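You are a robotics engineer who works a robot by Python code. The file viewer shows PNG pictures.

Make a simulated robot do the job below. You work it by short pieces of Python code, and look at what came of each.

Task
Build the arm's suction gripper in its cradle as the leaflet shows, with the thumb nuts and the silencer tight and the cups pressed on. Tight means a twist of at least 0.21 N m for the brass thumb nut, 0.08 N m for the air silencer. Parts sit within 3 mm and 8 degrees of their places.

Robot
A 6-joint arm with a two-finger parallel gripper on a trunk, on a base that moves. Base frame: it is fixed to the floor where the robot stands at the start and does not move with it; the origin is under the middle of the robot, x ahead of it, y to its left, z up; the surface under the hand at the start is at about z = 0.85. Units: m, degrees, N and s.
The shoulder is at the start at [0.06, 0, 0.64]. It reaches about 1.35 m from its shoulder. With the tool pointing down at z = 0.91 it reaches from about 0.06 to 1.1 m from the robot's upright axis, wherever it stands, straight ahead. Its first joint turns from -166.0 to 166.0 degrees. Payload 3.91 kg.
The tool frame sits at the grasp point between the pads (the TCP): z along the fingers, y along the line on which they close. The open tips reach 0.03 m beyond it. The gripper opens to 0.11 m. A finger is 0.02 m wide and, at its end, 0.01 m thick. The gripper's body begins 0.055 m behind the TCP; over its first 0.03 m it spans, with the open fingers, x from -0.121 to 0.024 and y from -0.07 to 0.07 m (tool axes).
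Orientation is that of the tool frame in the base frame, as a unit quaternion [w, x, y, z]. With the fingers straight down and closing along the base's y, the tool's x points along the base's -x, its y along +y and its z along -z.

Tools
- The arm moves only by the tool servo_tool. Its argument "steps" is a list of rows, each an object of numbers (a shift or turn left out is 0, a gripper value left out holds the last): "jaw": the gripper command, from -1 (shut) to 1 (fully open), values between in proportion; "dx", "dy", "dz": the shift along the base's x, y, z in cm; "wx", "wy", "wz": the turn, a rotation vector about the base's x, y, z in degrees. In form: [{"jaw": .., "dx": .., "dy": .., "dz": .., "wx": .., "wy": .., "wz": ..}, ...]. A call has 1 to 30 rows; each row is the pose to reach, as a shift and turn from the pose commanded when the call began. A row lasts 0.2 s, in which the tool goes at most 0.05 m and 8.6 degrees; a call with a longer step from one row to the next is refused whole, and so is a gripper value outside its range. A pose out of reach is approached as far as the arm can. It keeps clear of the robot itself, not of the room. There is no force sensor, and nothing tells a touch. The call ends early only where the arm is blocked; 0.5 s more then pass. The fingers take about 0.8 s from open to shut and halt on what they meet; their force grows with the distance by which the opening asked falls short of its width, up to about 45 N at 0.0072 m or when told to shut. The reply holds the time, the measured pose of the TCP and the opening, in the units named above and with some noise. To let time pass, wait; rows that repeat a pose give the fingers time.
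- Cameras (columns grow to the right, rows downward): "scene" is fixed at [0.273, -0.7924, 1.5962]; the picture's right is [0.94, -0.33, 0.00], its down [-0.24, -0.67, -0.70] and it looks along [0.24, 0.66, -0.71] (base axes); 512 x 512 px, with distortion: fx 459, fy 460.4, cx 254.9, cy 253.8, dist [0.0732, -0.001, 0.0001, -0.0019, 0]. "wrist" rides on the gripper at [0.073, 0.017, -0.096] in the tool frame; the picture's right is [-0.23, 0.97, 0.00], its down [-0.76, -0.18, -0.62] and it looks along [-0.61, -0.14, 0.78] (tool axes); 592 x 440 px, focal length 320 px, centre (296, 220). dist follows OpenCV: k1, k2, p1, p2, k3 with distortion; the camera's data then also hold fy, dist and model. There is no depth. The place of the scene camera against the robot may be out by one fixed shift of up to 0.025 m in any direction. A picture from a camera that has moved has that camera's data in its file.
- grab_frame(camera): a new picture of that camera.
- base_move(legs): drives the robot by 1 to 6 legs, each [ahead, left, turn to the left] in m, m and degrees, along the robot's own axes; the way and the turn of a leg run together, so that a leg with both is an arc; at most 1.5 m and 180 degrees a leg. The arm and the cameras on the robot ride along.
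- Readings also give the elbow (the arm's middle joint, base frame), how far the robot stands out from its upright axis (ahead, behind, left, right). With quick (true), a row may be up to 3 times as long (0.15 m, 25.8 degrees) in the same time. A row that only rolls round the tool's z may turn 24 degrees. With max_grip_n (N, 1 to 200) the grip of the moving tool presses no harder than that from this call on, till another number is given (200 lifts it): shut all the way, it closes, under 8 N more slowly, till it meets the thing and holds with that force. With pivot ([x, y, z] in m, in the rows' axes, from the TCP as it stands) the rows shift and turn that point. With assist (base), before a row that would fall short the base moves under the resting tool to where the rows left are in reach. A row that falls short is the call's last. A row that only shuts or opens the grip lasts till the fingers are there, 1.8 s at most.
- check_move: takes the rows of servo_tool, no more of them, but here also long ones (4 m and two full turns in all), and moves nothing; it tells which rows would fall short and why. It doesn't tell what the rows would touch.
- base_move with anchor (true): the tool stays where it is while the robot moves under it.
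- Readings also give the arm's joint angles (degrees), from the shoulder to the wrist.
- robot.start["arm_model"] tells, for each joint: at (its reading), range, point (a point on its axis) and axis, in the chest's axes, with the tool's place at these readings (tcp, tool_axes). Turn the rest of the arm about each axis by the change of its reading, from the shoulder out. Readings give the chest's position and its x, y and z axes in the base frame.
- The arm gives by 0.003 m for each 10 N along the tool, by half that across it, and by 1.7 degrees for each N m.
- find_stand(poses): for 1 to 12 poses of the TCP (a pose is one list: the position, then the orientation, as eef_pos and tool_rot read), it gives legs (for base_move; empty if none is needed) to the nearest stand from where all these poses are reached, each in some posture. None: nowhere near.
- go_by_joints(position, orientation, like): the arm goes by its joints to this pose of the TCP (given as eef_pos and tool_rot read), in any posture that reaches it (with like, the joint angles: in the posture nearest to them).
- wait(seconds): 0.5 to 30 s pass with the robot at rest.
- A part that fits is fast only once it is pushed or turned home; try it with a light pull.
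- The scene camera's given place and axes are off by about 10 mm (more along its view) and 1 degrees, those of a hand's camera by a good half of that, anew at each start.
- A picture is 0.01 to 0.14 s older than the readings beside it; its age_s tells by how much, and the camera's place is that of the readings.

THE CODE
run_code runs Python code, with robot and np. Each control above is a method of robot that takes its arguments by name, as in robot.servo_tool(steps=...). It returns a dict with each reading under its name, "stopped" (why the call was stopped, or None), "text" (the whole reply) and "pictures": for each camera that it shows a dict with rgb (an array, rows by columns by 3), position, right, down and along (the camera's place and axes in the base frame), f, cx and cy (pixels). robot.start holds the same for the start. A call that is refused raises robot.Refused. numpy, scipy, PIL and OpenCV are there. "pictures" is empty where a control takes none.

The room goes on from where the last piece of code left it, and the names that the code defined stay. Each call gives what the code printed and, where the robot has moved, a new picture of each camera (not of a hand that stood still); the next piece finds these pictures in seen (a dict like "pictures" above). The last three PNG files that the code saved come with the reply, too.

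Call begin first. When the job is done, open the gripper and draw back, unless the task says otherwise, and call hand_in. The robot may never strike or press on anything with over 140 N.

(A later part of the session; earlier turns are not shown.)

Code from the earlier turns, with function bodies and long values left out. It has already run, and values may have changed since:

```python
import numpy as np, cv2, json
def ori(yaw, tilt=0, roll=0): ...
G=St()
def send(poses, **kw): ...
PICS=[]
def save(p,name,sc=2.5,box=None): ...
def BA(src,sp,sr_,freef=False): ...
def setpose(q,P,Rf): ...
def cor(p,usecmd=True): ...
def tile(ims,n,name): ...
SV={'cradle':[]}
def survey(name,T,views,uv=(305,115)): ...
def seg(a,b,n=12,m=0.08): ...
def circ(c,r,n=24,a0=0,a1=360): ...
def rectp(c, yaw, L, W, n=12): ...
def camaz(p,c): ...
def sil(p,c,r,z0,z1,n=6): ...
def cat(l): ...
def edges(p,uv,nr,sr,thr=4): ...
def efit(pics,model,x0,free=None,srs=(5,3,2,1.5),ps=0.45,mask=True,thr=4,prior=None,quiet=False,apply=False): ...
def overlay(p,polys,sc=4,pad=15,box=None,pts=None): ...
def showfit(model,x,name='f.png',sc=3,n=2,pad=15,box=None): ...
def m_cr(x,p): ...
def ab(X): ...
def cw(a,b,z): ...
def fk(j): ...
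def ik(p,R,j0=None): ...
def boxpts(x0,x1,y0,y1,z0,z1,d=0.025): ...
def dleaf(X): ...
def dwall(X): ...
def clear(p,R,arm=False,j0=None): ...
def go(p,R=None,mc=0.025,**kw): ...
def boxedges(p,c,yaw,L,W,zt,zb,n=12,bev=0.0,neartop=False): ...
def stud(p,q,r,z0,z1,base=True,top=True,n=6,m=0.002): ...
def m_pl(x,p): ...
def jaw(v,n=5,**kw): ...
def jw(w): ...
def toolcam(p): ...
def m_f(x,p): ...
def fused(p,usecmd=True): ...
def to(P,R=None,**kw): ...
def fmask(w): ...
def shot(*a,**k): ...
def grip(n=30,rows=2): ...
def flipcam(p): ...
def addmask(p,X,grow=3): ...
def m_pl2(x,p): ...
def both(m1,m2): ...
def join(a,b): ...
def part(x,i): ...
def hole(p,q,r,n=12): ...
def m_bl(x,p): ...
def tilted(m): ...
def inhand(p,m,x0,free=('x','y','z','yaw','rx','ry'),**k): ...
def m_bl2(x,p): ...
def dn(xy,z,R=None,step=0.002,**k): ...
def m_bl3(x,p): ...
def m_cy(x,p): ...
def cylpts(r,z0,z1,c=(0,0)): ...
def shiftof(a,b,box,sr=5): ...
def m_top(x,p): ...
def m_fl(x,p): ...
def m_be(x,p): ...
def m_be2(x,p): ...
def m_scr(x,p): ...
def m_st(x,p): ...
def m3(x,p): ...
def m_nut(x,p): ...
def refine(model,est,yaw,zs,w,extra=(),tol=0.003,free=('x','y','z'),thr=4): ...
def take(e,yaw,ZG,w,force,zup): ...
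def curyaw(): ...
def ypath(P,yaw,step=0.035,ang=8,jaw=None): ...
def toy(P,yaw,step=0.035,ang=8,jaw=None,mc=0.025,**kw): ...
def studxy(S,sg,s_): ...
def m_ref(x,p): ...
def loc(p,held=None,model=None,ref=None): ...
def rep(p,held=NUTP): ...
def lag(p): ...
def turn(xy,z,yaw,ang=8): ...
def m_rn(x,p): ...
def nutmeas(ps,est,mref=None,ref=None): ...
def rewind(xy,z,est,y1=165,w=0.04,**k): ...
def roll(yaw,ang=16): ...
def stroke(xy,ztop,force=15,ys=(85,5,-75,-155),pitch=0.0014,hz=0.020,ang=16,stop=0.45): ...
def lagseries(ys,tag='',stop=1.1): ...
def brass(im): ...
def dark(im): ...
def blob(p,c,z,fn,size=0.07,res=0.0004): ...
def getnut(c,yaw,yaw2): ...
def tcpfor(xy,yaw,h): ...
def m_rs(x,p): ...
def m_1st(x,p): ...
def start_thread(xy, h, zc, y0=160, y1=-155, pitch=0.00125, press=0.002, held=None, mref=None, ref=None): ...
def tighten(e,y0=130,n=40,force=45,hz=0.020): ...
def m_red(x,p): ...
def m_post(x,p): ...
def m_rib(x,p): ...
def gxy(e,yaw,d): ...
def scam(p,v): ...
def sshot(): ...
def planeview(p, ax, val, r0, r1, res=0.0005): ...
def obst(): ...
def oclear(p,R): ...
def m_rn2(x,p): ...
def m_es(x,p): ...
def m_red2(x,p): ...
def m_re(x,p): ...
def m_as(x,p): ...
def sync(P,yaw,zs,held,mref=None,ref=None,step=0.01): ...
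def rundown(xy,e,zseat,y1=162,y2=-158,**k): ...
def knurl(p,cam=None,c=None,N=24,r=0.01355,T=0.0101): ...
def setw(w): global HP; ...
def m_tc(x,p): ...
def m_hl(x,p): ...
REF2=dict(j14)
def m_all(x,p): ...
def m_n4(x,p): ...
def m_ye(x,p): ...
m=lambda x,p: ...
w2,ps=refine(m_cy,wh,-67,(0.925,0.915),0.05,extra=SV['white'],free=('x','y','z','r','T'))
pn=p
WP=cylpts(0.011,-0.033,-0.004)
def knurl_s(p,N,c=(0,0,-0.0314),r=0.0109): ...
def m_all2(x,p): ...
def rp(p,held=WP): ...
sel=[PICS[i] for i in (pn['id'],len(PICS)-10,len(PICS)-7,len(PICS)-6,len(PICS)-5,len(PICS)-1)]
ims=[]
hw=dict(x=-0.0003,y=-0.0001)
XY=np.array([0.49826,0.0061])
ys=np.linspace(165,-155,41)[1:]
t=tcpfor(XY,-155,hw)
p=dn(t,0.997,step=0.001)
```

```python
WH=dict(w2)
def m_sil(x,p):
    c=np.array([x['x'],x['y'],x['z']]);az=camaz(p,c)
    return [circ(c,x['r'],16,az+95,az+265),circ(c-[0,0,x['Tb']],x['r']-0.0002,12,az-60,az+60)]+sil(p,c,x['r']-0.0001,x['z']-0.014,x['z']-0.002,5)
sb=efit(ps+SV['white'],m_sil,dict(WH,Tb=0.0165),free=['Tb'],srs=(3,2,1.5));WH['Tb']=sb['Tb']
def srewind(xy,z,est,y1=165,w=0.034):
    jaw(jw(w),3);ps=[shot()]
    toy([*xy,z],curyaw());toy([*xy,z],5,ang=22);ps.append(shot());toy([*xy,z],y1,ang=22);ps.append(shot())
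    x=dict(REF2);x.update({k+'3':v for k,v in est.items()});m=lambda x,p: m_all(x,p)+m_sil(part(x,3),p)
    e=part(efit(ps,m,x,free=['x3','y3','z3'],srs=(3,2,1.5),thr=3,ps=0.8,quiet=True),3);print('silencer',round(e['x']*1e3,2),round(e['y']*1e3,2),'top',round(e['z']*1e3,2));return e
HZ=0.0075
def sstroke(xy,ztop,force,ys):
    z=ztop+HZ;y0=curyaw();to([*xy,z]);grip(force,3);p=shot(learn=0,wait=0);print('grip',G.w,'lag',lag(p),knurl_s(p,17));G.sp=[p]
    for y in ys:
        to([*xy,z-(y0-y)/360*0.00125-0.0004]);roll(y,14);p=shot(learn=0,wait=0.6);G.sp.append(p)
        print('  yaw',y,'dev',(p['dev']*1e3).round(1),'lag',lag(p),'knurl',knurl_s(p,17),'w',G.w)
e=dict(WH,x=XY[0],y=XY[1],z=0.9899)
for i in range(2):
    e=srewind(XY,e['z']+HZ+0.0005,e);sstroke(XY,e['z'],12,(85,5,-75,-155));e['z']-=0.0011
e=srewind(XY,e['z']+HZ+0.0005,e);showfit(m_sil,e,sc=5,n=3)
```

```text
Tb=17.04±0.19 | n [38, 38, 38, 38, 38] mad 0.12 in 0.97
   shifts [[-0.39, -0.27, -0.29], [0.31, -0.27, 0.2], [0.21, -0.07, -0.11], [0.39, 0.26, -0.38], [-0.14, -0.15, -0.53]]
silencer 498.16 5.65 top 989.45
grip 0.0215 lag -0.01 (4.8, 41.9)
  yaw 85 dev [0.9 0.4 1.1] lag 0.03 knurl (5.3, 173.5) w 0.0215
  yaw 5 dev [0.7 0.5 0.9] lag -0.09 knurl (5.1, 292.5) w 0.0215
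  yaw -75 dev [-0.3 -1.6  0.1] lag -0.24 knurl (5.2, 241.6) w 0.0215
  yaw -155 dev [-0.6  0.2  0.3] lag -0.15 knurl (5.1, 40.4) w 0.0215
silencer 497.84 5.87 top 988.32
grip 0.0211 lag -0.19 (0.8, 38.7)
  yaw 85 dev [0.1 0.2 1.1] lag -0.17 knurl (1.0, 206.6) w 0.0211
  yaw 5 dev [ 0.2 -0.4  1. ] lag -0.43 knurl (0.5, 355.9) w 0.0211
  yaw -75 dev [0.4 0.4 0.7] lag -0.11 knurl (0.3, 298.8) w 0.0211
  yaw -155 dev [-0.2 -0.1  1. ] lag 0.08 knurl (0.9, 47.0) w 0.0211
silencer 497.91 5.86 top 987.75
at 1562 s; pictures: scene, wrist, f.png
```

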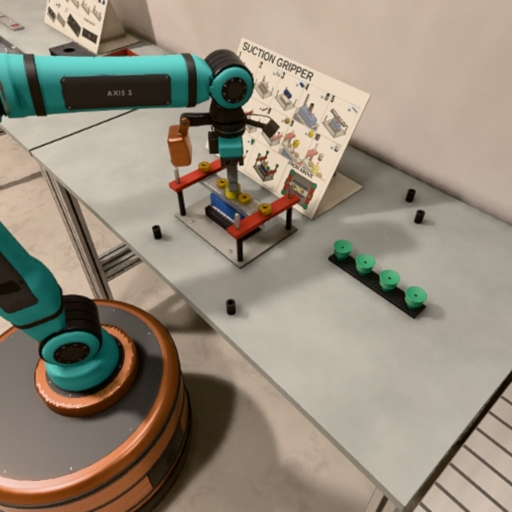

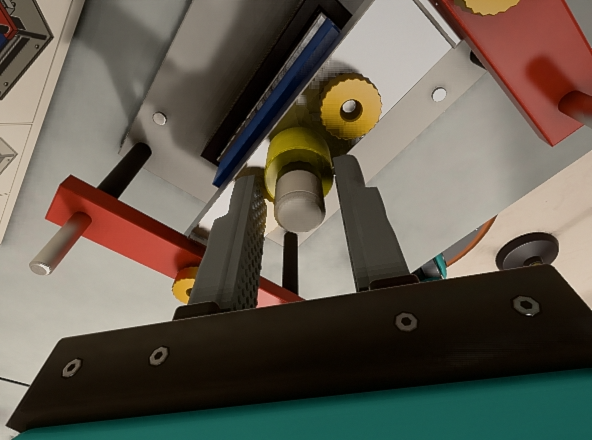

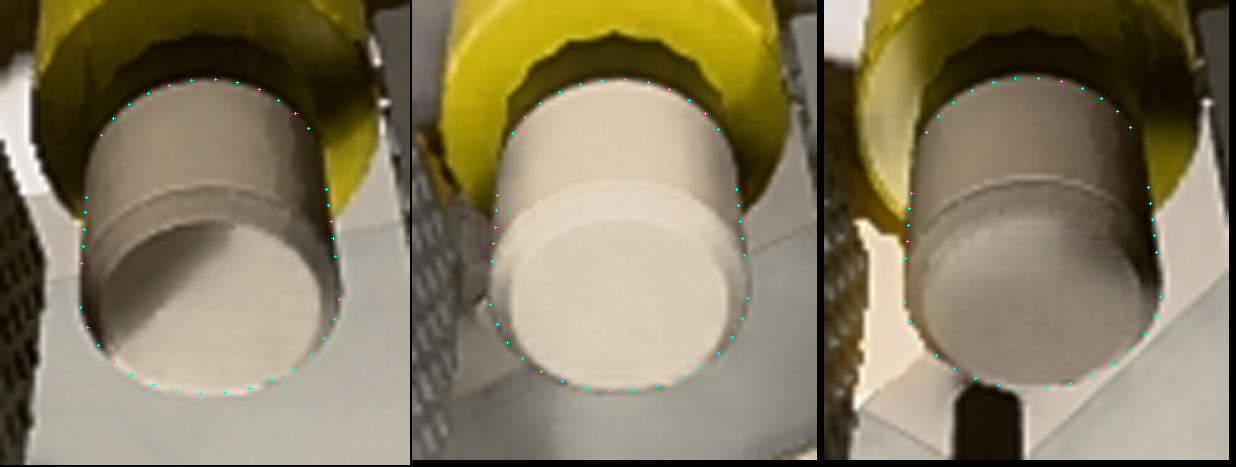

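```python
XY=np.array([0.4981,0.0059])
sstroke(XY,0.9875,12,(130,95,60,25,-10,-45,-80,-115,-155))
e=srewind(XY,0.9865+HZ+0.0005,dict(e,z=0.9868))
```

```text
grip 0.0213 lag -0.02 (-4.5, 56.9)
  yaw 130 dev [0.1 0.1 0.7] lag -0.02 knurl (-3.9, 39.6) w 0.0213
  yaw 95 dev [-0.2  0.1 -0.2] lag 0.25 knurl (-4.4, 195.8) w 0.0213
  yaw 60 dev [0.3 0.9 0.5] lag 0.06 knurl (-3.9, 248.8) w 0.0213
  yaw 25 dev [0.3 0.7 1. ] lag 0.04 knurl (-3.4, 340.4) w 0.0213
  yaw -10 dev [-0.1 -0.5  0.9] lag -0.0 knurl (-4.1, 339.5) w 0.0213
  yaw -45 dev [0.6 0.6 0.4] lag -0.11 knurl (-3.5, 381.8) w 0.0213
  yaw -80 dev [0.1 0.1 0.1] lag -0.09 knurl (-3.4, 309.0) w 0.0213
  yaw -115 dev [0.7 0.5 0.7] lag -0.21 knurl (-2.6, 193.3) w 0.0214
  yaw -155 dev [-0.6  0.8  0.1] lag -0.26 knurl (-2.7, 47.0) w 0.0214
silencer 497.72 6.05 top 987.61
at 1592 s; pictures: scene, wrist
```

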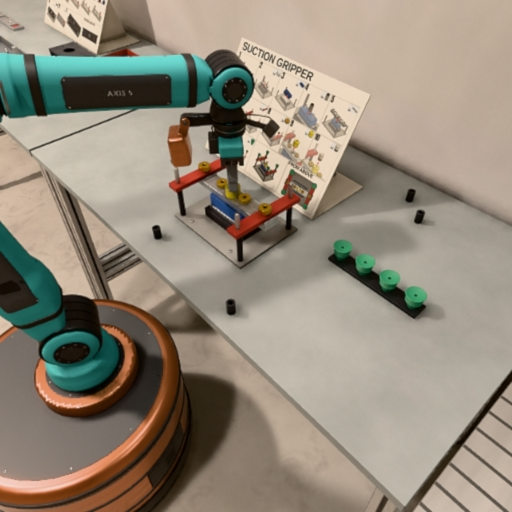

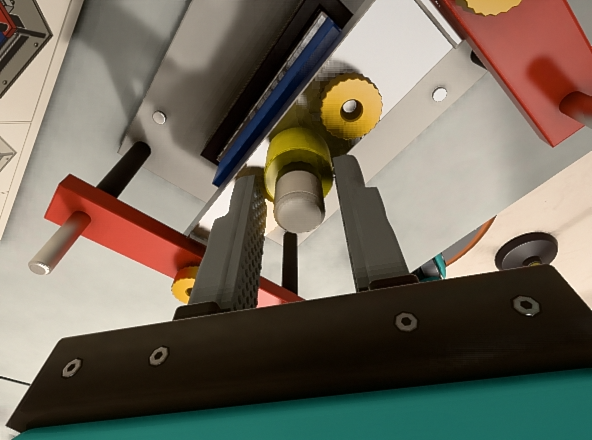

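```python
c5=[q for q in PICS[628:] if abs(q['w']-0.034)<0.002 and abs(np.degrees(np.arctan2(-q['cR'][1,0],-q['cR'][0,0]))-5)<1]
print([(q['id'],q['cp'][2].round(4)) for q in c5])
tile([cv2.resize(q['rgb'][115:240,250:350],None,fx=4.5,fy=4.5,interpolation=cv2.INTER_CUBIC) for q in c5],4,'m.png')
def slag(ys,tag='',stop=0.9):
    L=[]
    for y in ys:
        roll(y,6);p=shot(learn=0,wait=0.5);L.append((y,lag(p),knurl_s(p,17)[0],G.w,p))
        if L[-1][1]>stop: break
    print(tag,' '.join(f"[{y:.0f}: {l:+.2f} k{k:+.1f} w{w*1e3:.1f}]" for y,l,k,w,_ in L));print('   mean lag %.2f sd %.2f'%(np.mean([l[1] for l in L]),np.std([l[1] for l in L])));return L
to([*XY,0.9875+HZ]);roll(104,22);roll(100)
L0=slag(np.arange(96,16,-4),'open')
roll(104,22);roll(100);grip(12,3)
L1=slag(np.arange(96,16,-4),'12N')
```

```text
[(632, np.float64(0.9976)), (640, np.float64(0.9963)), (648, np.float64(0.9952)), (661, np.float64(0.9942))]
open [96: +0.18 k-8.8 w34.2] [92: +0.24 k-5.3 w34.2] [88: +0.16 k-0.3 w34.2] [84: +0.23 k+3.1 w34.2] [80: -0.07 k+8.1 w34.2] [76: +0.17 k-8.7 w34.2] [72: -0.14 k-3.5 w34.2] [68: +0.08 k-2.8 w34.2] [64: +0.05 k+1.6 w34.2] [60: +0.15 k+6.4 w34.2] [56: +0.15 k+10.5 w34.2] [52: -0.03 k-8.4 w34.2] [48: +0.07 k-5.9 w34.2] [44: +0.09 k-0.2 w34.2] [40: +0.13 k+5.2 w34.2] [36: +0.33 k+6.9 w34.2] [32: +0.29 k+8.9 w34.2] [28: +0.07 k-6.5 w34.2] [24: +0.26 k-5.0 w34.2] [20: +0.21 k+0.6 w34.2]
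   mean lag 0.13 sd 0.12
12N [96: +0.06 k-9.7 w21.5] [92: +0.30 k-9.5 w21.5] [88: +0.22 k-9.6 w21.5] [84: +0.05 k-9.5 w21.5] [80: +0.13 k-9.6 w21.5] [76: +0.13 k-9.5 w21.5] [72: -0.08 k-9.5 w21.5] [68: +0.23 k-9.6 w21.5] [64: -0.12 k-9.5 w21.5] [60: -0.02 k-9.6 w21.5] [56: +0.18 k-9.6 w21.5] [52: -0.19 k-9.6 w21.5] [48: +0.00 k-9.8 w21.5] [44: +0.15 k-9.6 w21.5] [40: +0.08 k-9.8 w21.5] [36: -0.03 k-9.6 w21.5] [32: +0.20 k-9.6 w21.5] [28: -0.23 k-9.6 w21.5] [24: -0.03 k-9.5 w21.5] [20: +0.19 k-9.6 w21.5]
   mean lag 0.06 sd 0.14
at 1648 s; pictures: scene, wrist, m.png
```

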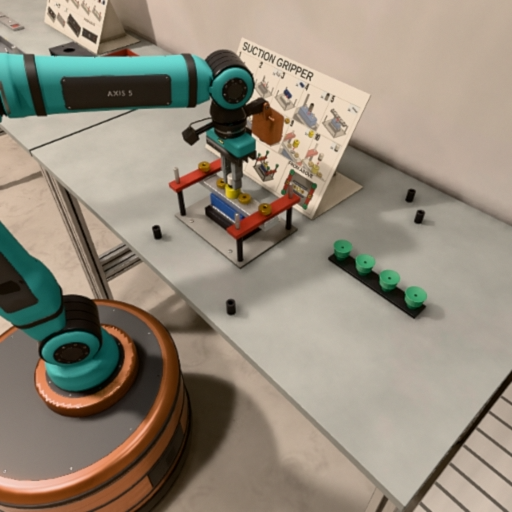

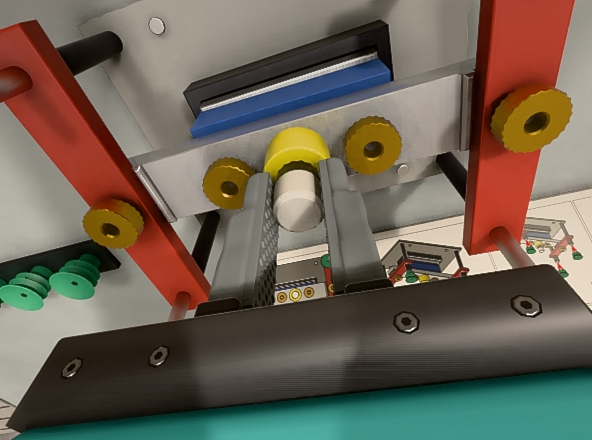

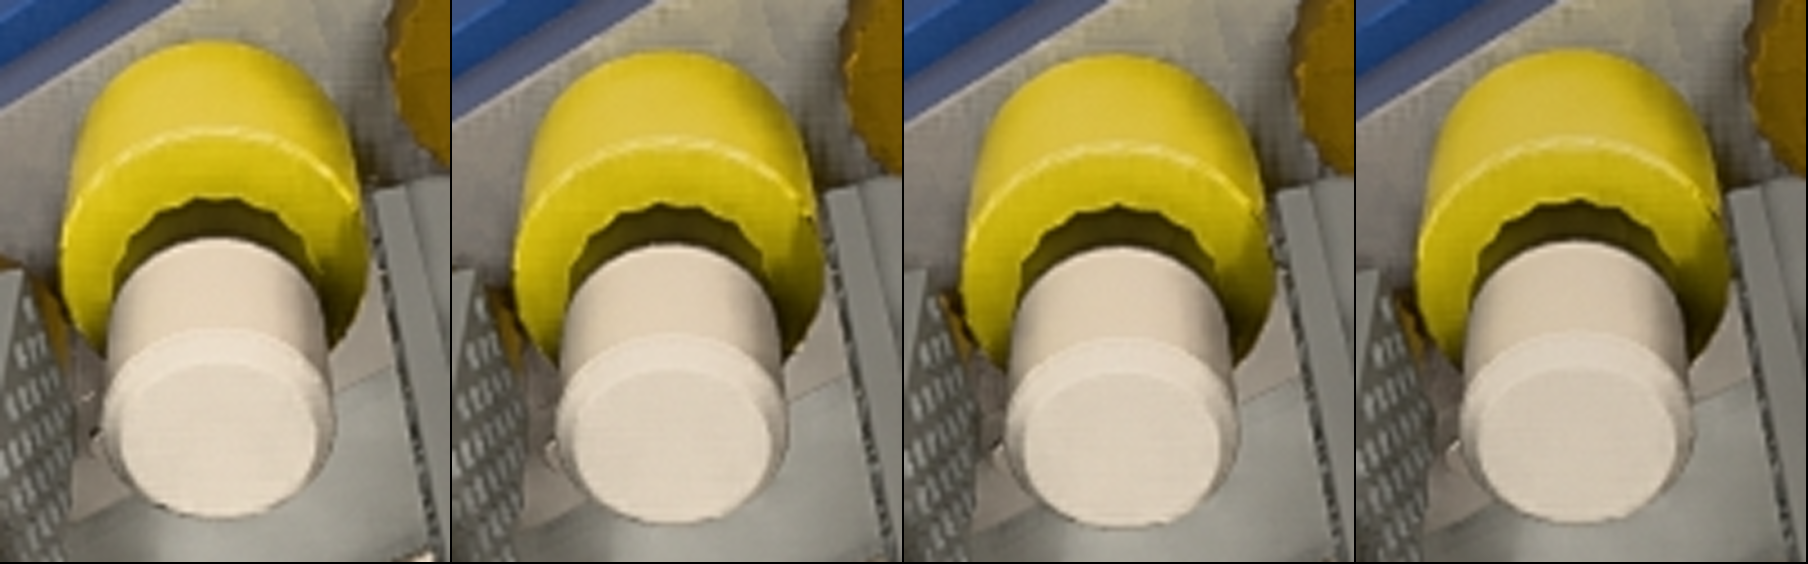

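```python
def m_ys(x,p):
    c=np.array([x['x'],x['y'],x['z']]);az=camaz(p,c);s_=np.array([x['x']+x['dx'],x['y']+x['dy'],x['z']+x['h']])
    return [circ(c-[0,0,0.02275],0.01709,14,az-60,az+60),circ(s_,WH['r'],16,az+110,az+250),circ(s_-[0,0,WH['Tb']],WH['r']-0.0002,14,az-60,az+60)]+sil(p,c,0.01709,x['z']-0.02,x['z']-0.002,5)+sil(p,s_,WH['r']-0.0001,s_[2]-0.01,s_[2]-0.002,4)
def wrap(q):
    p=cor(q);p['mask']=fmask(q['w']);return p
def gap(ps,show=False):
    x=dict(REF2,x3=0.4982,y3=0.006,z3=0.9608,dx3=0,dy3=0,h3=0.027);m=lambda x,p: m_all(x,p)+m_ys(part(x,3),p)
    r=efit(ps,m,x,free=['x3','y3','h3','dx3','dy3'],srs=(3,2,1.5),thr=3,ps=0.8,quiet=True)
    if show: showfit(m_ys,part(r,3),sc=4,n=3)
    print('h %.2f  dx %.2f dy %.2f  x %.2f y %.2f'%tuple(r[k+'3']*1e3 for k in('h','dx','dy','x','y')));return r
for q in c5: gap([wrap(PICS[q['id']+k]) for k in(-1,0,1)],True)
```

```text
h 28.61  dx -0.12 dy 0.09  x 498.30 y 5.58
h 27.49  dx -0.17 dy 0.07  x 498.03 y 5.81
h 26.93  dx -0.14 dy 0.11  x 498.08 y 5.76
h 26.75  dx -0.11 dy 0.07  x 497.86 y 5.97
at 1648 s; pictures: f.png
```

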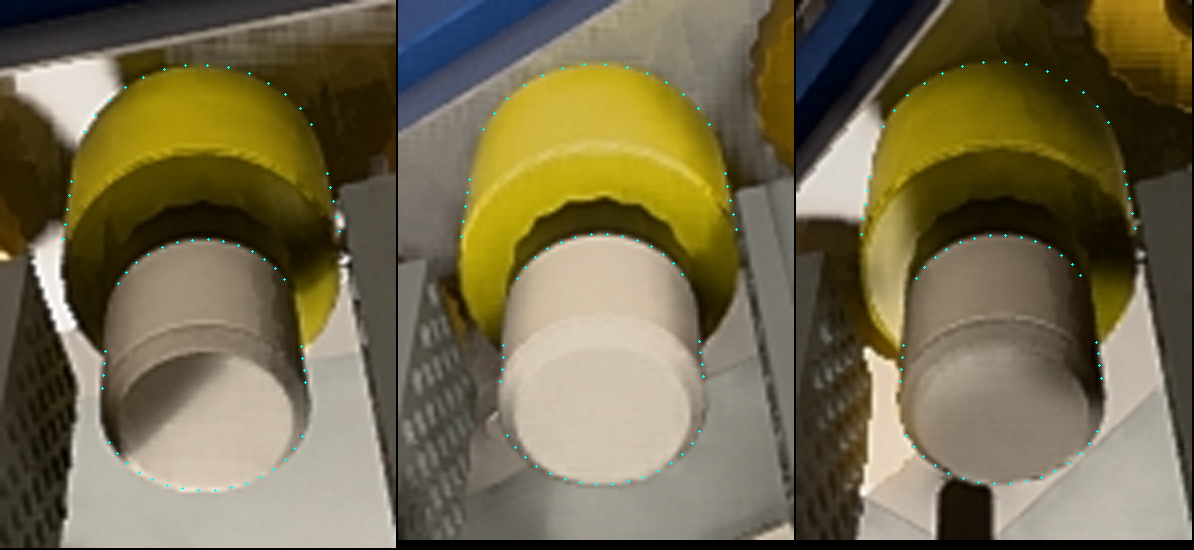

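```python
def m_in(x,p):
    c=np.array([x['x'],x['y'],x['z']]);az=camaz(p,c)
    return [circ(c,WH['r'],14,az+130,az+230),circ(c-[0,0,WH['Tb']],WH['r']-0.0002,14,az-55,az+55)]
for q in G.sp+[l[4] for l in L1[::6]]:
    Pv=loc(q,WP,m_all,REF2);f=flipcam(q);f['mask']=np.full((440,592),255,np.uint8)
    r=efit([f],m_in,dict(x=0,y=-0.0001,z=-0.0075),free=['z'],ps=0,srs=(3,1.5),quiet=True)
    print('cmd %.2f vis %.2f  xy'%((q['cp'][2]+q['off'][2])*1e3,Pv[2]*1e3),(Pv[:2]*1e3).round(1),'in-hand z %.2f'%(r['z']*1e3))
def gap2(ps):
    x=dict(REF2,x3=0.4982,y3=0.006,z3=0.9608,dx3=0,dy3=0,h3=0.027);m=lambda x,p: m_all(x,p)+m_ys(part(x,3),p)
    r=efit(ps,m,x,free=['x3','y3','z3','h3'],srs=(3,2,1.5),thr=3,ps=0.8,quiet=True)
    print('yellow z %.2f h %.2f top %.2f'%(r['z3']*1e3,r['h3']*1e3,(r['z3']+r['h3'])*1e3));return r
for q in c5: gap2([wrap(PICS[q['id']+k]) for k in(-1,0,1)])
```

```text
cmd 995.00 vis 995.18  xy [498.3   5.8] in-hand z -7.03
cmd 994.48 vis 995.25  xy [498.    5.8] in-hand z -6.94
cmd 994.36 vis 994.17  xy [497.9   5.7] in-hand z -6.74
cmd 994.24 vis 994.81  xy [497.7   5.9] in-hand z -6.87
cmd 994.11 vis 994.71  xy [497.9   5.8] in-hand z -6.97
cmd 993.99 vis 994.69  xy [497.7   5.6] in-hand z -7.11
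cmd 993.87 vis 994.78  xy [497.8   6.3] in-hand z -7.07
cmd 993.75 vis 993.78  xy [498.    5.6] in-hand z -6.89
cmd 993.63 vis 994.48  xy [497.7   6.3] in-hand z -6.79
cmd 993.49 vis 994.38  xy [497.9   6.2] in-hand z -6.65
cmd 995.00 vis 994.04  xy [498.1   6.5] in-hand z -6.88
cmd 995.00 vis 994.77  xy [498.    5.9] in-hand z -7.16
cmd 995.00 vis 994.76  xy [497.9   5.8] in-hand z -7.10
cmd 995.00 vis 995.22  xy [498.3   6. ] in-hand z -7.08
yellow z 961.08 h 28.38 top 989.45
yellow z 960.81 h 27.50 top 988.31
yellow z 961.11 h 26.67 top 987.78
yellow z 961.09 h 26.52 top 987.60
at 1648 s; pictures: none, as the robot has not moved
```

```python
def rp(p,held=WP):
    Pv=loc(p,held,m_all,REF2);f=flipcam(p);f['mask']=np.full((440,592),255,np.uint8)
    r=efit([f],m_in,dict(x=0,y=-0.0001,z=-0.0072),free=['z'],ps=0,srs=(3,1.5),quiet=True)
    print('   vis',(Pv*1e3).round(1),'vis-cmd',((Pv-p['cp']-p['off'])*1e3).round(1),'in-hand z %.2f'%(r['z']*1e3));return Pv
grip(20,3)
for z in(0.9945,0.9972,0.9945): p=dn(XY,z,step=0.001);rp(p)
jaw(jw(0.05),3);to([*XY,0.997]);roll(-52,22)
to([*XY,0.9735],step=0.004)
CY=(0,0,0.9877-0.024-0.9735)
p=shot(learn=0);print('open',knurl_s(p,17,CY),lag(p))
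grip(10,3)
for y in range(-55,-85,-3):
    roll(y,6);p=shot(learn=0,wait=0.5);print(y,lag(p),knurl_s(p,17,CY),G.w)
save(p,'w.png',5,(220,100,380,290))
```

```text
z 994.5 dev [-0.5  0.3  1.1] rot [ 0.11 -0.01  0.12] w 0.0215
   vis [498.    6.  994.8] vis-cmd [-0.1  0.1  0.3] in-hand z -7.03
z 997.2 dev [-0.1  0.4 -0.6] rot [0.11 0.02 0.11] w 0.0215
   vis [498.    6.3 996.6] vis-cmd [-0.1  0.4 -0.6] in-hand z -7.03
z 994.5 dev [0.4 0.3 0.4] rot [0.12 0.03 0.13] w 0.0215
   vis [498.2   5.8 994.8] vis-cmd [ 0.1 -0.1  0.3] in-hand z -7.03
open (-9.4, 121.8) 0.12
-55 -0.25 (-5.0, 121.5) 0.0326
-58 0.1 (-4.9, 124.1) 0.0326
-61 0.13 (-5.0, 121.4) 0.0326
-64 -0.21 (-5.0, 128.6) 0.0326
-67 0.09 (-5.0, 121.4) 0.0326
-70 -0.24 (-5.1, 137.7) 0.0326
-73 0.16 (-5.3, 122.3) 0.0326
-76 0.1 (-5.5, 124.6) 0.0326
-79 0.09 (-5.1, 112.1) 0.0326
-82 0.12 (-5.0, 107.2) 0.0326
at 1673 s; pictures: scene, wrist, w.png
```

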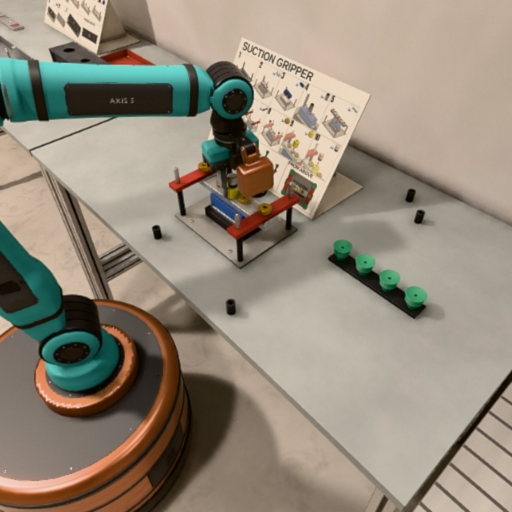

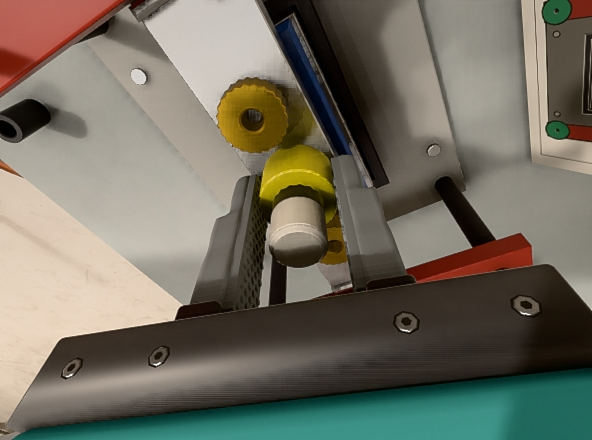

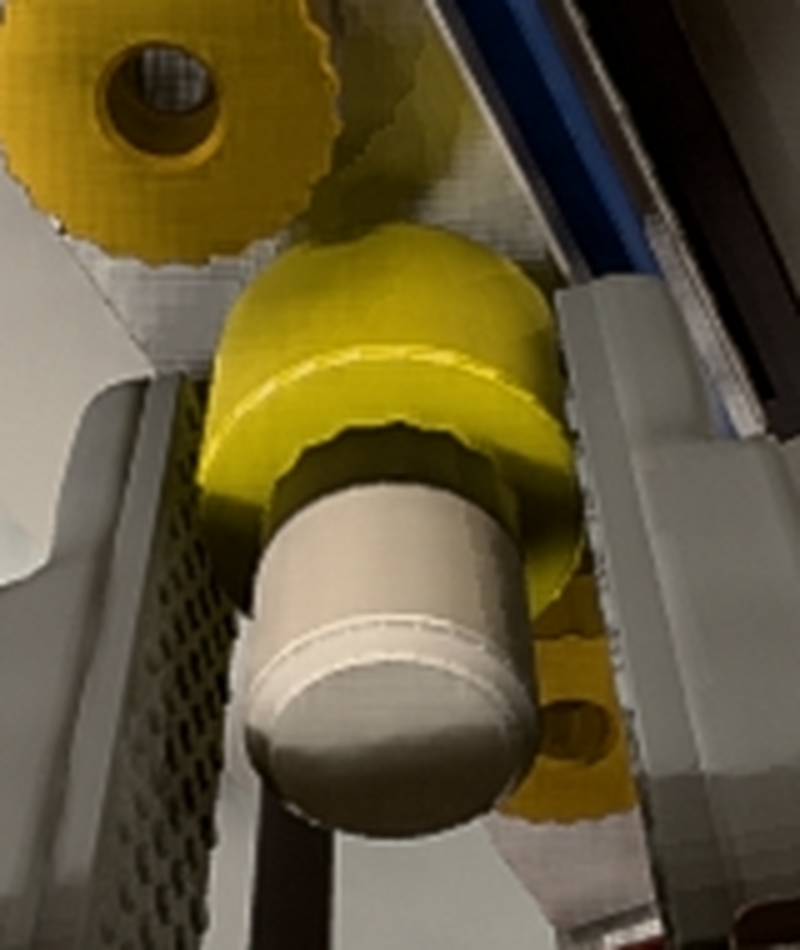

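```python
def m_yb(x,p):
    c=np.array([x['x'],x['y'],x['z']]);az=camaz(p,c);return [circ(c-[0,0,0.02275],0.01709,14,az-55,az+55),circ(c,0.01709,14,az-55,az+55)]
for i in range(619,631):
    q=wrap(PICS[i]);q['mask']=np.full((440,592),255,np.uint8);q2=wrap(PICS[i]);Pv=loc(q2,WP,m_all,REF2);q['position']=q['position']+G.D[0]
    r=efit([q],m_yb,dict(x=0.4982,y=0.006,z=0.9615),free=['z'],ps=0,srs=(4,2,1.5),quiet=True);print(i,'cmd %.1f hand %.1f yellow %.1f'%((q['cp'][2]+q['off'][2])*1e3,Pv[2]*1e3,r['z']*1e3))
YP2=np.vstack([cylpts(0.0175,-0.036,-0.012),cylpts(0.011,-0.012,0.017)])
def rpy(p):
    Pv=loc(p,YP2,m_all,REF2);print('   vis',(Pv*1e3).round(1),'vis-cmd',((Pv-p['cp']-p['off'])*1e3).round(1),knurl_s(p,17,CY));return Pv
roll(-67,6);grip(45,3)
for z in(0.9735,0.976,0.9735,0.970,0.967,0.964,0.9735,0.976,0.9735): p=dn(XY,z,step=0.0015);rpy(p)
```

```text
619 cmd 1008.0 hand 1008.0 yellow 960.7
620 cmd 1005.2 hand 1005.9 yellow 962.7
621 cmd 998.5 hand 999.5 yellow 962.5
622 cmd 997.4 hand 998.4 yellow 962.6
623 cmd 1001.1 hand 1001.6 yellow 966.6
624 cmd 999.1 hand 999.2 yellow 963.0
625 cmd 1000.0 hand 1000.7 yellow 962.6
626 cmd 998.0 hand 998.5 yellow 962.7
627 cmd 996.5 hand 998.5 yellow 962.7
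628 cmd 995.2 hand 997.2 yellow 962.3
629 cmd 998.8 hand 998.1 yellow 960.9
630 cmd 997.0 hand 997.3 yellow 962.9
z 973.5 dev [0.5 0.1 0.6] rot [-0.07  0.07 -0.05] w 0.0323
   vis [498.8   5.9 973.4] vis-cmd [ 0.7 -0.  -0.1] (-7.3, 46.6)
z 976.0 dev [ 0.6  0.2 -1.9] rot [-0.07  0.08 -0.06] w 0.0323
   vis [498.8   5.9 973.4] vis-cmd [ 0.7 -0.  -2.6] (-7.6, 43.7)
z 973.5 dev [0.6 0.2 0.6] rot [-0.07  0.07 -0.06] w 0.0323
   vis [498.7   5.9 973.4] vis-cmd [ 0.6 -0.  -0.1] (-7.5, 42.0)
z 970.0 dev [0.5 0.1 4.1] rot [ 0.03 -0.   -0.06] w 0.0323
   vis [498.7   5.8 973.4] vis-cmd [ 0.6 -0.1  3.4] (-7.1, 46.5)
z 967.0 dev [0.5 0.1 7.1] rot [ 0.02 -0.01 -0.07] w 0.0323
   vis [498.7   5.8 973.4] vis-cmd [ 0.6 -0.1  6.4] (-7.3, 36.8)
z 964.0 dev [ 0.4  0.1 10.1] rot [-0.   -0.01 -0.12] w 0.0323
   vis [499.    4.  965.5] vis-cmd [ 0.9 -1.9  1.5] (-6.9, 39.1)
z 973.5 dev [0.6 0.1 0.6] rot [-0.07  0.07 -0.12] w 0.0323
   vis [498.7   5.9 973.4] vis-cmd [ 0.6  0.  -0.1] (-7.3, 44.7)
z 976.0 dev [ 0.6  0.1 -1.9] rot [-0.07  0.07 -0.12] w 0.0323
   vis [498.7   5.9 973.5] vis-cmd [ 0.6 -0.  -2.5] (-7.4, 51.4)
z 973.5 dev [0.5 0.1 0.6] rot [-0.01 -0.   -0.12] w 0.0323
   vis [498.7   5.8 973.4] vis-cmd [ 0.6 -0.1 -0.1] (-6.8, 40.0)
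at 1687 s; pictures: scene, wrist
```

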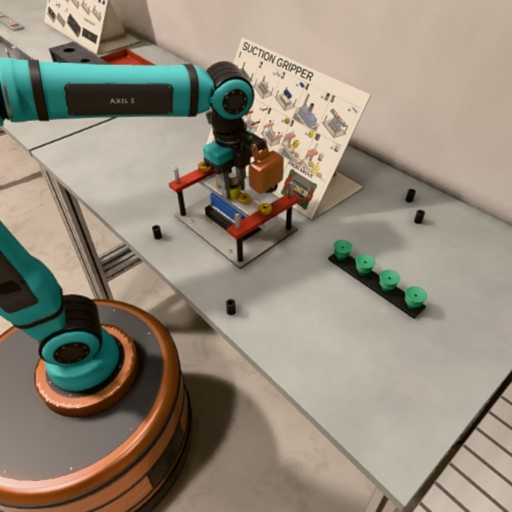

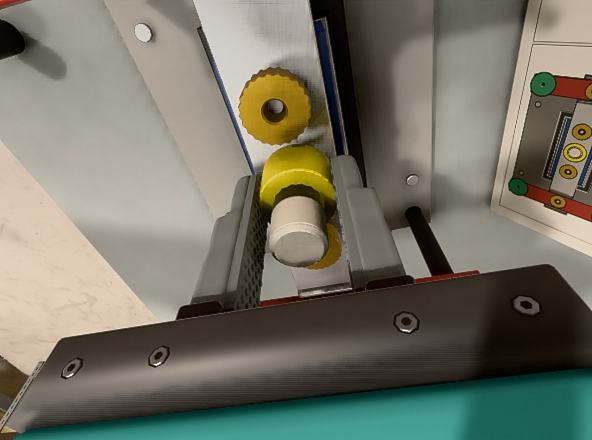

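```python
import inspect
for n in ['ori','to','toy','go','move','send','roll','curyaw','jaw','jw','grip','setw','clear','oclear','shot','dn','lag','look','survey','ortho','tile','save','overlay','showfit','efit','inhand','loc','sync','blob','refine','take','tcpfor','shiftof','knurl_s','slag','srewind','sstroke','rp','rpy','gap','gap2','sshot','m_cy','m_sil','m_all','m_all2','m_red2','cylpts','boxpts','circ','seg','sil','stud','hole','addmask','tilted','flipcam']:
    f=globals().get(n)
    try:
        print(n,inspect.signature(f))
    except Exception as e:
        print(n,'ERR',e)
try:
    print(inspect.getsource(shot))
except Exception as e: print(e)
print(G.p,G.off,G.w,G.j,curyaw())
print([k for k in vars(G)] if hasattr(G,'__dict__') else '')
print(G.extra)
print(REF2)
```

```text
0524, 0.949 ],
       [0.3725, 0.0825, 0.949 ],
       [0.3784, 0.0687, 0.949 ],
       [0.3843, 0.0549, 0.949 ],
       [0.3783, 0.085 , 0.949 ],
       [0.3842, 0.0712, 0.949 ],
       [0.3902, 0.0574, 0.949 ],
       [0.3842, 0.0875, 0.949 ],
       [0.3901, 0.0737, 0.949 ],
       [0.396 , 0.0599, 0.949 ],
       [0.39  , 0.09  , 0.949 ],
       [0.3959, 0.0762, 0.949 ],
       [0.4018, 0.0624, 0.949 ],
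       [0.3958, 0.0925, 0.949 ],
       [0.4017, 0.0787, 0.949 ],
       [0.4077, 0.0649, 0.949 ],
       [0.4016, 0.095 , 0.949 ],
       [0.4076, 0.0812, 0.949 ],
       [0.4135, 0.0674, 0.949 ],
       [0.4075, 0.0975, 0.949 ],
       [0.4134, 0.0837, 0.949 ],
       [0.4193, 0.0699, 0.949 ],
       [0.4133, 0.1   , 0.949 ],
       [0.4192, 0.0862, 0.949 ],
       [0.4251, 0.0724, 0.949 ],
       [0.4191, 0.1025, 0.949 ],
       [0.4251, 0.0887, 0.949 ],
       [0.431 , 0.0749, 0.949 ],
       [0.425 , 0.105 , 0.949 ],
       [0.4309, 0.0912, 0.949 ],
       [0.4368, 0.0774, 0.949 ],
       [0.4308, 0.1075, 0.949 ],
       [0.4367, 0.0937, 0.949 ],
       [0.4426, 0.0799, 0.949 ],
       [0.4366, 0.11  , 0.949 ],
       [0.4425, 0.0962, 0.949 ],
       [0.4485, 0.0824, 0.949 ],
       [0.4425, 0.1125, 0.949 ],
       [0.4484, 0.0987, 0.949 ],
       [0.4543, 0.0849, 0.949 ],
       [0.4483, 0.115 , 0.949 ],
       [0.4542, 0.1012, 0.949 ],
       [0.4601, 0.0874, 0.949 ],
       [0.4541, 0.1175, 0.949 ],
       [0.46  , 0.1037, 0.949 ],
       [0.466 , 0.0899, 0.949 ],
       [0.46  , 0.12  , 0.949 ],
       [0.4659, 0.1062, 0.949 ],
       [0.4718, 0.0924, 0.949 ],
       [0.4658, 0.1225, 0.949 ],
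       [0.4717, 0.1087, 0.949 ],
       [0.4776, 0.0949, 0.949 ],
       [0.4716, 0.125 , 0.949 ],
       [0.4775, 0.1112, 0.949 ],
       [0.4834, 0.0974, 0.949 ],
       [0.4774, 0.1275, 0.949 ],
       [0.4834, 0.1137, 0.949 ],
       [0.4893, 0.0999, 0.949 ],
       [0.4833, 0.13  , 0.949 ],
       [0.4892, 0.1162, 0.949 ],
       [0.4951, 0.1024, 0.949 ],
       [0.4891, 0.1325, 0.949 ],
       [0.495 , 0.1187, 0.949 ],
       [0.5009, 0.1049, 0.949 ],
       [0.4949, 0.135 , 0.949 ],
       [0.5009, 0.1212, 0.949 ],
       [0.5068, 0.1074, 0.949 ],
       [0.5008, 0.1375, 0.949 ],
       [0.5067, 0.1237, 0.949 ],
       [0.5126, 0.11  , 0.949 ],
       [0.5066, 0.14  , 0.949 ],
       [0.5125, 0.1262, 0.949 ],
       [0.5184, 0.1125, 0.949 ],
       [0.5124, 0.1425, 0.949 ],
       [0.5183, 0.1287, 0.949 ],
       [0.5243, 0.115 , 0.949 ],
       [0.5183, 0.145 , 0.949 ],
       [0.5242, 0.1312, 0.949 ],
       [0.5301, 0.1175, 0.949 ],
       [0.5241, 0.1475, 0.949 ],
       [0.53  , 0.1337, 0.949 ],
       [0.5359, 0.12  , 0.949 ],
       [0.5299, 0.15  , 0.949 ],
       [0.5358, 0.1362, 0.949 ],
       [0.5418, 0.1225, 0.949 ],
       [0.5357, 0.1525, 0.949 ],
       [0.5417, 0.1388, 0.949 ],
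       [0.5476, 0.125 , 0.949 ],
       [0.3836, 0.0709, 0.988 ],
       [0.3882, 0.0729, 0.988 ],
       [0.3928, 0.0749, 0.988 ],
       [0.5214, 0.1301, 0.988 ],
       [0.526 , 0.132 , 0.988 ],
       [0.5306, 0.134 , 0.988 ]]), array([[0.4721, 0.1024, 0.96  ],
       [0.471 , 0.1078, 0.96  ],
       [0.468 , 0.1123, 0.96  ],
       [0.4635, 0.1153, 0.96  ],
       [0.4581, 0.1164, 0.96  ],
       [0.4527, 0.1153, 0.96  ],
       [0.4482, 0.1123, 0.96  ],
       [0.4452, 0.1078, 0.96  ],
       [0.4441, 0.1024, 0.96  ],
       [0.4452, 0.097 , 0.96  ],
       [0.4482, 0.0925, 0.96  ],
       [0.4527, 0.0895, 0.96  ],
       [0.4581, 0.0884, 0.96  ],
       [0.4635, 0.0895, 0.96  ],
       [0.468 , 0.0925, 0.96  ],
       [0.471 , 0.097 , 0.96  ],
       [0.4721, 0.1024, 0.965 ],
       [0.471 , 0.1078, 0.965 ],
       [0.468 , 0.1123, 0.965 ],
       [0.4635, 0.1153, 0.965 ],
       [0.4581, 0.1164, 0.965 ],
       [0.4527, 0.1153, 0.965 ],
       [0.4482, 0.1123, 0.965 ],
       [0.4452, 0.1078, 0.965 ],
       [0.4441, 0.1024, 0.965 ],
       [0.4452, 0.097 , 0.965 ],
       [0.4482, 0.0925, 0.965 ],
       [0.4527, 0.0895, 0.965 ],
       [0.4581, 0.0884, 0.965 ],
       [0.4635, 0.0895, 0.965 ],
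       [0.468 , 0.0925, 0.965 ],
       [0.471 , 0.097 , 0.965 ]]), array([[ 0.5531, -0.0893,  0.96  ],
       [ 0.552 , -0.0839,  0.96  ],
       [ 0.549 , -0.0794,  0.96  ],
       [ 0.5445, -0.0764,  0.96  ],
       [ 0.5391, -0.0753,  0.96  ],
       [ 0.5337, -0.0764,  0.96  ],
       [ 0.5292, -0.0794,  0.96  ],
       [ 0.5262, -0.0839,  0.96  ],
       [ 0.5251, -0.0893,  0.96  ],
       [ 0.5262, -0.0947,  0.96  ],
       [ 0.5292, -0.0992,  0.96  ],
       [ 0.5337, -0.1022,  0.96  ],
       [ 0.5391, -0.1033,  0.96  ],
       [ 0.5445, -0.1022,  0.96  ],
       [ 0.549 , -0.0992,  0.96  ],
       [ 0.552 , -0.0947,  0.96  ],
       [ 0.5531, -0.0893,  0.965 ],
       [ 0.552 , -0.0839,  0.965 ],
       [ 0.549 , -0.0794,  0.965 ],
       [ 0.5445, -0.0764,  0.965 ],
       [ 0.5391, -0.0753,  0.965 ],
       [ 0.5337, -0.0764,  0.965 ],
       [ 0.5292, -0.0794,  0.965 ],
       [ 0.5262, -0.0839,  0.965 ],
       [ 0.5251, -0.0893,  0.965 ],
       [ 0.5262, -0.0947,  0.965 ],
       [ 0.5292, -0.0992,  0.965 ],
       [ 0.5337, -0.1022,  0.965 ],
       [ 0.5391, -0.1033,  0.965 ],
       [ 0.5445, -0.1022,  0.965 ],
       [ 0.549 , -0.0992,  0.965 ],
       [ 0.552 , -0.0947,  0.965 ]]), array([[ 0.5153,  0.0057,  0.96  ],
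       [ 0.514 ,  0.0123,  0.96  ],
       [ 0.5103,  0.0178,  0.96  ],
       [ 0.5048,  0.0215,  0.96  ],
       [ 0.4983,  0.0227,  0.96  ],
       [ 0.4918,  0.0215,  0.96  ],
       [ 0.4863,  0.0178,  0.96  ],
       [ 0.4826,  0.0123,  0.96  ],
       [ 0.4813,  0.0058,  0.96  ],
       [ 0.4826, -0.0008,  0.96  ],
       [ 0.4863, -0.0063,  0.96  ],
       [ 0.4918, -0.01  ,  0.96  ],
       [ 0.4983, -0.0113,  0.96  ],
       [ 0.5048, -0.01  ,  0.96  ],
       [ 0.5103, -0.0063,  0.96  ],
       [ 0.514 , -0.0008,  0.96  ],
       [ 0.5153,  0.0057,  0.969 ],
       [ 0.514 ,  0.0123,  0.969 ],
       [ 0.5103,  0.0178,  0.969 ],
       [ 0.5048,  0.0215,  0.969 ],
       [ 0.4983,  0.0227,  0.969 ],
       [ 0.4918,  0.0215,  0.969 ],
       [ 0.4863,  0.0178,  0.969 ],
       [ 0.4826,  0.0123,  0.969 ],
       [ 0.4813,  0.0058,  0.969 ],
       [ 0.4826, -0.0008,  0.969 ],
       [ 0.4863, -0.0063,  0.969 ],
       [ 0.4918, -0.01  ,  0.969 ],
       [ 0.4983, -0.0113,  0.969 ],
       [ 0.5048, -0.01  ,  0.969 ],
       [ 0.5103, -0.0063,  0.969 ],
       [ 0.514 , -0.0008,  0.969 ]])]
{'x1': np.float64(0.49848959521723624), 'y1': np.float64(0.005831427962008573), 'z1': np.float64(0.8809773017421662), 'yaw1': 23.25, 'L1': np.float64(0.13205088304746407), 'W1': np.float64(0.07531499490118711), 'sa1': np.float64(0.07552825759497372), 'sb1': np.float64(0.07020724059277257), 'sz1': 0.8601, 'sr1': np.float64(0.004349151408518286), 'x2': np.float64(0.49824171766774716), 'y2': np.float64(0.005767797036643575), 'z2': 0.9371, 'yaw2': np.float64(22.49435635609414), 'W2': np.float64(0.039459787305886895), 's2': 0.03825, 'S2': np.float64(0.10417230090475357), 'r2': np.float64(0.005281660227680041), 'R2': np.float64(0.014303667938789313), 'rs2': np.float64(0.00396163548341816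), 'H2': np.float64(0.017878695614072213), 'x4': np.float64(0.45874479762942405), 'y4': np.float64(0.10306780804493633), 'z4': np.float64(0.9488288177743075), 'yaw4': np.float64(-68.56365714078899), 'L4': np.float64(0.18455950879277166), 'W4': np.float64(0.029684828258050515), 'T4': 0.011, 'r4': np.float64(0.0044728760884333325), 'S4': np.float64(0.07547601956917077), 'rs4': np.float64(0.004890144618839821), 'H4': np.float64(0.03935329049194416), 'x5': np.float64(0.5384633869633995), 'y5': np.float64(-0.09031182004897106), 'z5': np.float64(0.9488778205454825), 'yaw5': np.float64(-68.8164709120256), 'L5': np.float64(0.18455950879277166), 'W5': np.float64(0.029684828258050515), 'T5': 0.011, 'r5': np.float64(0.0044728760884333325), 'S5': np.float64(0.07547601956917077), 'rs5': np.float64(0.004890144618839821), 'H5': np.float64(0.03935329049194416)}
at 1687 s; pictures: none, as the robot has not moved
```

```python
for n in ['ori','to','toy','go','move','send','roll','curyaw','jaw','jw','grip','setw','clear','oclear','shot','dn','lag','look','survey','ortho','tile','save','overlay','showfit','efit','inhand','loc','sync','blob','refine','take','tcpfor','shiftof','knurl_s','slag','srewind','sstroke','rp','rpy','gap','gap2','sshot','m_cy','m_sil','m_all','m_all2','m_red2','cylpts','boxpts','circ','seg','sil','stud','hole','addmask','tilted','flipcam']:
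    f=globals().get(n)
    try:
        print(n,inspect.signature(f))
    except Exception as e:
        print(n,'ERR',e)
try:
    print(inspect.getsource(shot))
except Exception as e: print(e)
print(G.p,G.off,G.w,G.j,curyaw())
print([k for k in vars(G)] if hasattr(G,'__dict__') else '')
print([len(e) for e in G.extra])
```

```text
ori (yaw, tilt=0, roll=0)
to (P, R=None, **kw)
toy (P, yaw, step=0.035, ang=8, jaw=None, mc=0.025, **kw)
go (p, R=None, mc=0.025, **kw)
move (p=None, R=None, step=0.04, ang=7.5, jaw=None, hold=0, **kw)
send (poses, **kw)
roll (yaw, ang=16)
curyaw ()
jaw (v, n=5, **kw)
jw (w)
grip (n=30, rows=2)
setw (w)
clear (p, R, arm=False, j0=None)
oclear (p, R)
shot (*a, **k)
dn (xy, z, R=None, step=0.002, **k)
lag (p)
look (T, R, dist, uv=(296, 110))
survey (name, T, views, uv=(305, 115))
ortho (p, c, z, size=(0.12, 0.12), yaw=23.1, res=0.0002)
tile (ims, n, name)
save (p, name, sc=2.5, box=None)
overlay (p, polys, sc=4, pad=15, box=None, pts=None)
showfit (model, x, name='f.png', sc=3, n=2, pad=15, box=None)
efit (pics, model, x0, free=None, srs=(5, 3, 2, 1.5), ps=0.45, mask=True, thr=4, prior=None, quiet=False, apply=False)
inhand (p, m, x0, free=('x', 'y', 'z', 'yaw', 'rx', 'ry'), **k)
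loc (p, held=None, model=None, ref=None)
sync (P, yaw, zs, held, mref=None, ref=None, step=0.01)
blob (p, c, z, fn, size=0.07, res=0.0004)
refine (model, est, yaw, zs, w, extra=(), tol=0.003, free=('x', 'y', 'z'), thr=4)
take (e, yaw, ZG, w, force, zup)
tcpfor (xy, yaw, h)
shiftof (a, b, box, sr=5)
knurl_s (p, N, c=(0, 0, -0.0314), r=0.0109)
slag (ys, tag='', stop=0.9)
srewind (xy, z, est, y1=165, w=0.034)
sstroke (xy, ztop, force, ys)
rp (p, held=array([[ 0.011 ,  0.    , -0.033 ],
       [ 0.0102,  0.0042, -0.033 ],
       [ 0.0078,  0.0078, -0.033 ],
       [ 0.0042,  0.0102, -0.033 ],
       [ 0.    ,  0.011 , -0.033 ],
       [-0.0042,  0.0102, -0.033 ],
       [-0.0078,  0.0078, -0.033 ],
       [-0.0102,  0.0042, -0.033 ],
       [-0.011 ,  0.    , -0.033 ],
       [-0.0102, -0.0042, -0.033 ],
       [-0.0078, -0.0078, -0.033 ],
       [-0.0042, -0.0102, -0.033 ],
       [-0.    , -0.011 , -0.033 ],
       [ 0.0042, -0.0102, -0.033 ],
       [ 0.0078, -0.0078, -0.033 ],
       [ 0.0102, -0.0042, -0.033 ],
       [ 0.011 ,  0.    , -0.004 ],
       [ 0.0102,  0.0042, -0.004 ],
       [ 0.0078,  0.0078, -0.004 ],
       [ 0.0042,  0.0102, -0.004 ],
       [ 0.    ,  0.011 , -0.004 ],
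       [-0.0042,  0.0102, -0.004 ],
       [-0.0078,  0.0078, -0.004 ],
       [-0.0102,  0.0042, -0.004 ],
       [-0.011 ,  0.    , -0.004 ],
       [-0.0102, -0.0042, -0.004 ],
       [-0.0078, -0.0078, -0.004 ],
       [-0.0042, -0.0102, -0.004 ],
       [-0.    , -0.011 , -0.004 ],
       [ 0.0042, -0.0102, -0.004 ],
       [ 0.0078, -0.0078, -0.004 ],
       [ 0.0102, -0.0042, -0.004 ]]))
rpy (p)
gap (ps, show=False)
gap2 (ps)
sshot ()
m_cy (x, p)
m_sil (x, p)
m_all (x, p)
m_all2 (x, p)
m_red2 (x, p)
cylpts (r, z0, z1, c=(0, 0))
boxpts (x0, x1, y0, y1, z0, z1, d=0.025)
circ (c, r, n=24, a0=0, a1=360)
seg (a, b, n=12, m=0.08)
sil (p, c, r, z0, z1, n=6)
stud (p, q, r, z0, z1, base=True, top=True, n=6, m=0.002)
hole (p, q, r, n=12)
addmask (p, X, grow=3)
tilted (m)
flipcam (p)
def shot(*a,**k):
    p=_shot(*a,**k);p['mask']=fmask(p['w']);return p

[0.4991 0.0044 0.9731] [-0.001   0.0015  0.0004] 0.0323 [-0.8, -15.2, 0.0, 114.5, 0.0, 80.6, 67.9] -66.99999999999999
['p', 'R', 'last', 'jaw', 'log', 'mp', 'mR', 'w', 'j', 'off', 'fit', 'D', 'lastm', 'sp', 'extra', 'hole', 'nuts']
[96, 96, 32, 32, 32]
at 1687 s; pictures: none, as the robot has not moved
```

```python
p0=shot(learn=0,wait=0.5);print('dev',(p0['dev']*1e3).round(1),'lag',lag(p0),knurl_s(p0,17,CY),G.w)
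L=[]
for y in (-67.5,-68,-69,-70,-72):
    roll(y,6);p=shot(learn=0,wait=0.6);L.append(p);print(y,'lag',lag(p),'dev',(p['dev']*1e3).round(1),knurl_s(p,17,CY),G.w)
    if lag(p)>0.7: break
save(p,'a.png',2)
```

```text
dev [0.5 0.1 0.6] lag -0.12 (-7.0, 40.7) 0.0323
-67.5 lag -0.06 dev [-0.   0.1  0.8] (-7.6, 46.2) 0.0323
-68 lag 0.01 dev [0.2 0.1 1.3] (-7.5, 35.3) 0.0323
-69 lag 0.13 dev [ 0.1 -0.1  0.3] (-7.8, 45.9) 0.0323
-70 lag 0.24 dev [0.4 0.1 0.5] (-7.9, 32.0) 0.0323
-72 lag 0.06 dev [ 0.2 -0.1  0.5] (-8.2, 35.9) 0.0323
at 1693 s; pictures: scene, wrist, a.png
```

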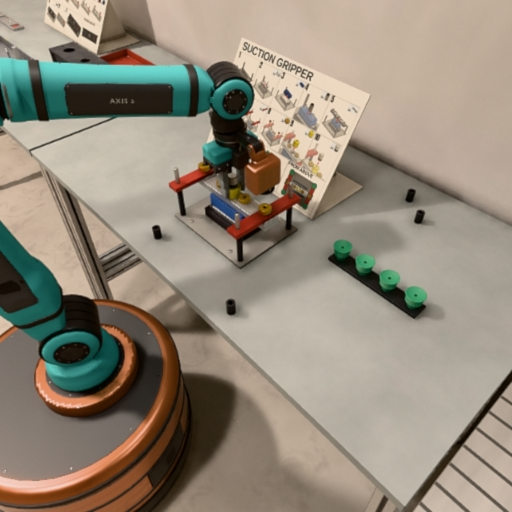

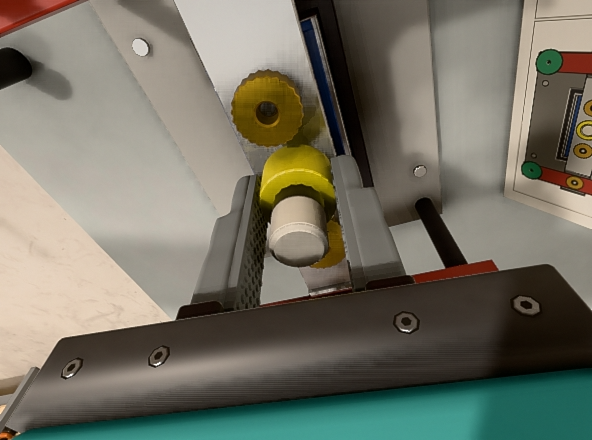

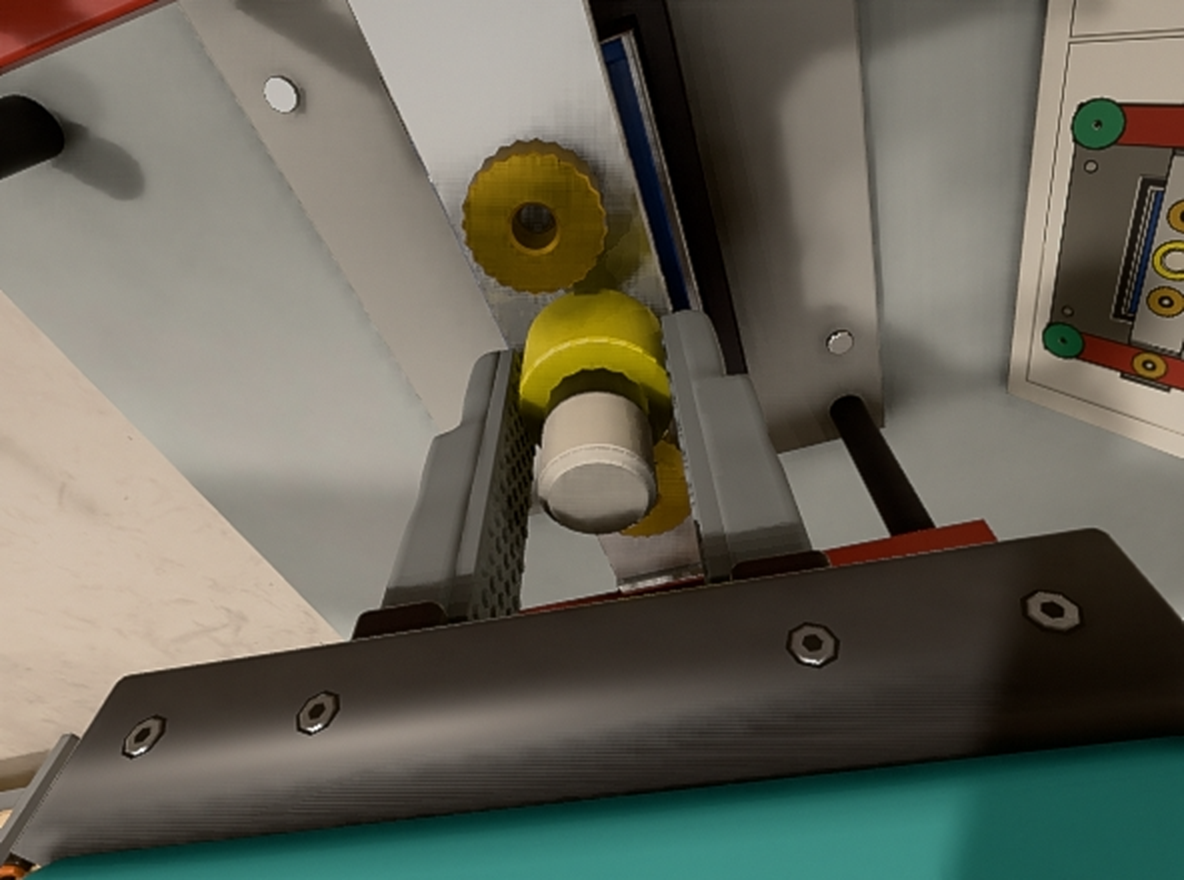

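```python
def lagrun(ys,n=3,c=None):
    out=[]
    for y in ys:
        roll(y,6);ps=[shot(learn=0,wait=0.5)]+[shot(learn=0,wait=0) for _ in range(n-1)]
        l=[lag(p) for p in ps];k=knurl_s(ps[-1],17,c) if c is not None else knurl_s(ps[-1],17)
        out+=l;print(y,'lag',l,k,G.w)
    print('mean %.2f sd %.2f n %d'%(np.mean(out),np.std(out),len(out)));return ps[-1]
lagrun([-75,-78,-81,-84],3,CY)
lagrun([-80,-76,-72,-67],3,CY);
```

```text
-75 lag [-0.08, -0.08, -0.08] (-7.3, 42.6) 0.0323
-78 lag [0.16, 0.16, 0.16] (-7.7, 44.0) 0.0323
-81 lag [0.24, 0.24, 0.24] (-7.4, 41.7) 0.0323
-84 lag [0.34, 0.34, 0.34] (-7.8, 32.7) 0.0323
mean 0.17 sd 0.16 n 12
-80 lag [-0.13, -0.13, -0.13] (-7.3, 45.7) 0.0323
-76 lag [0.16, 0.16, 0.16] (-8.3, 38.1) 0.0323
-72 lag [-0.25, -0.25, -0.25] (-7.5, 48.7) 0.0323
-67 lag [-0.06, -0.06, -0.06] (-8.3, 27.5) 0.0323
mean -0.07 sd 0.15 n 12
at 1703 s; pictures: scene, wrist
```

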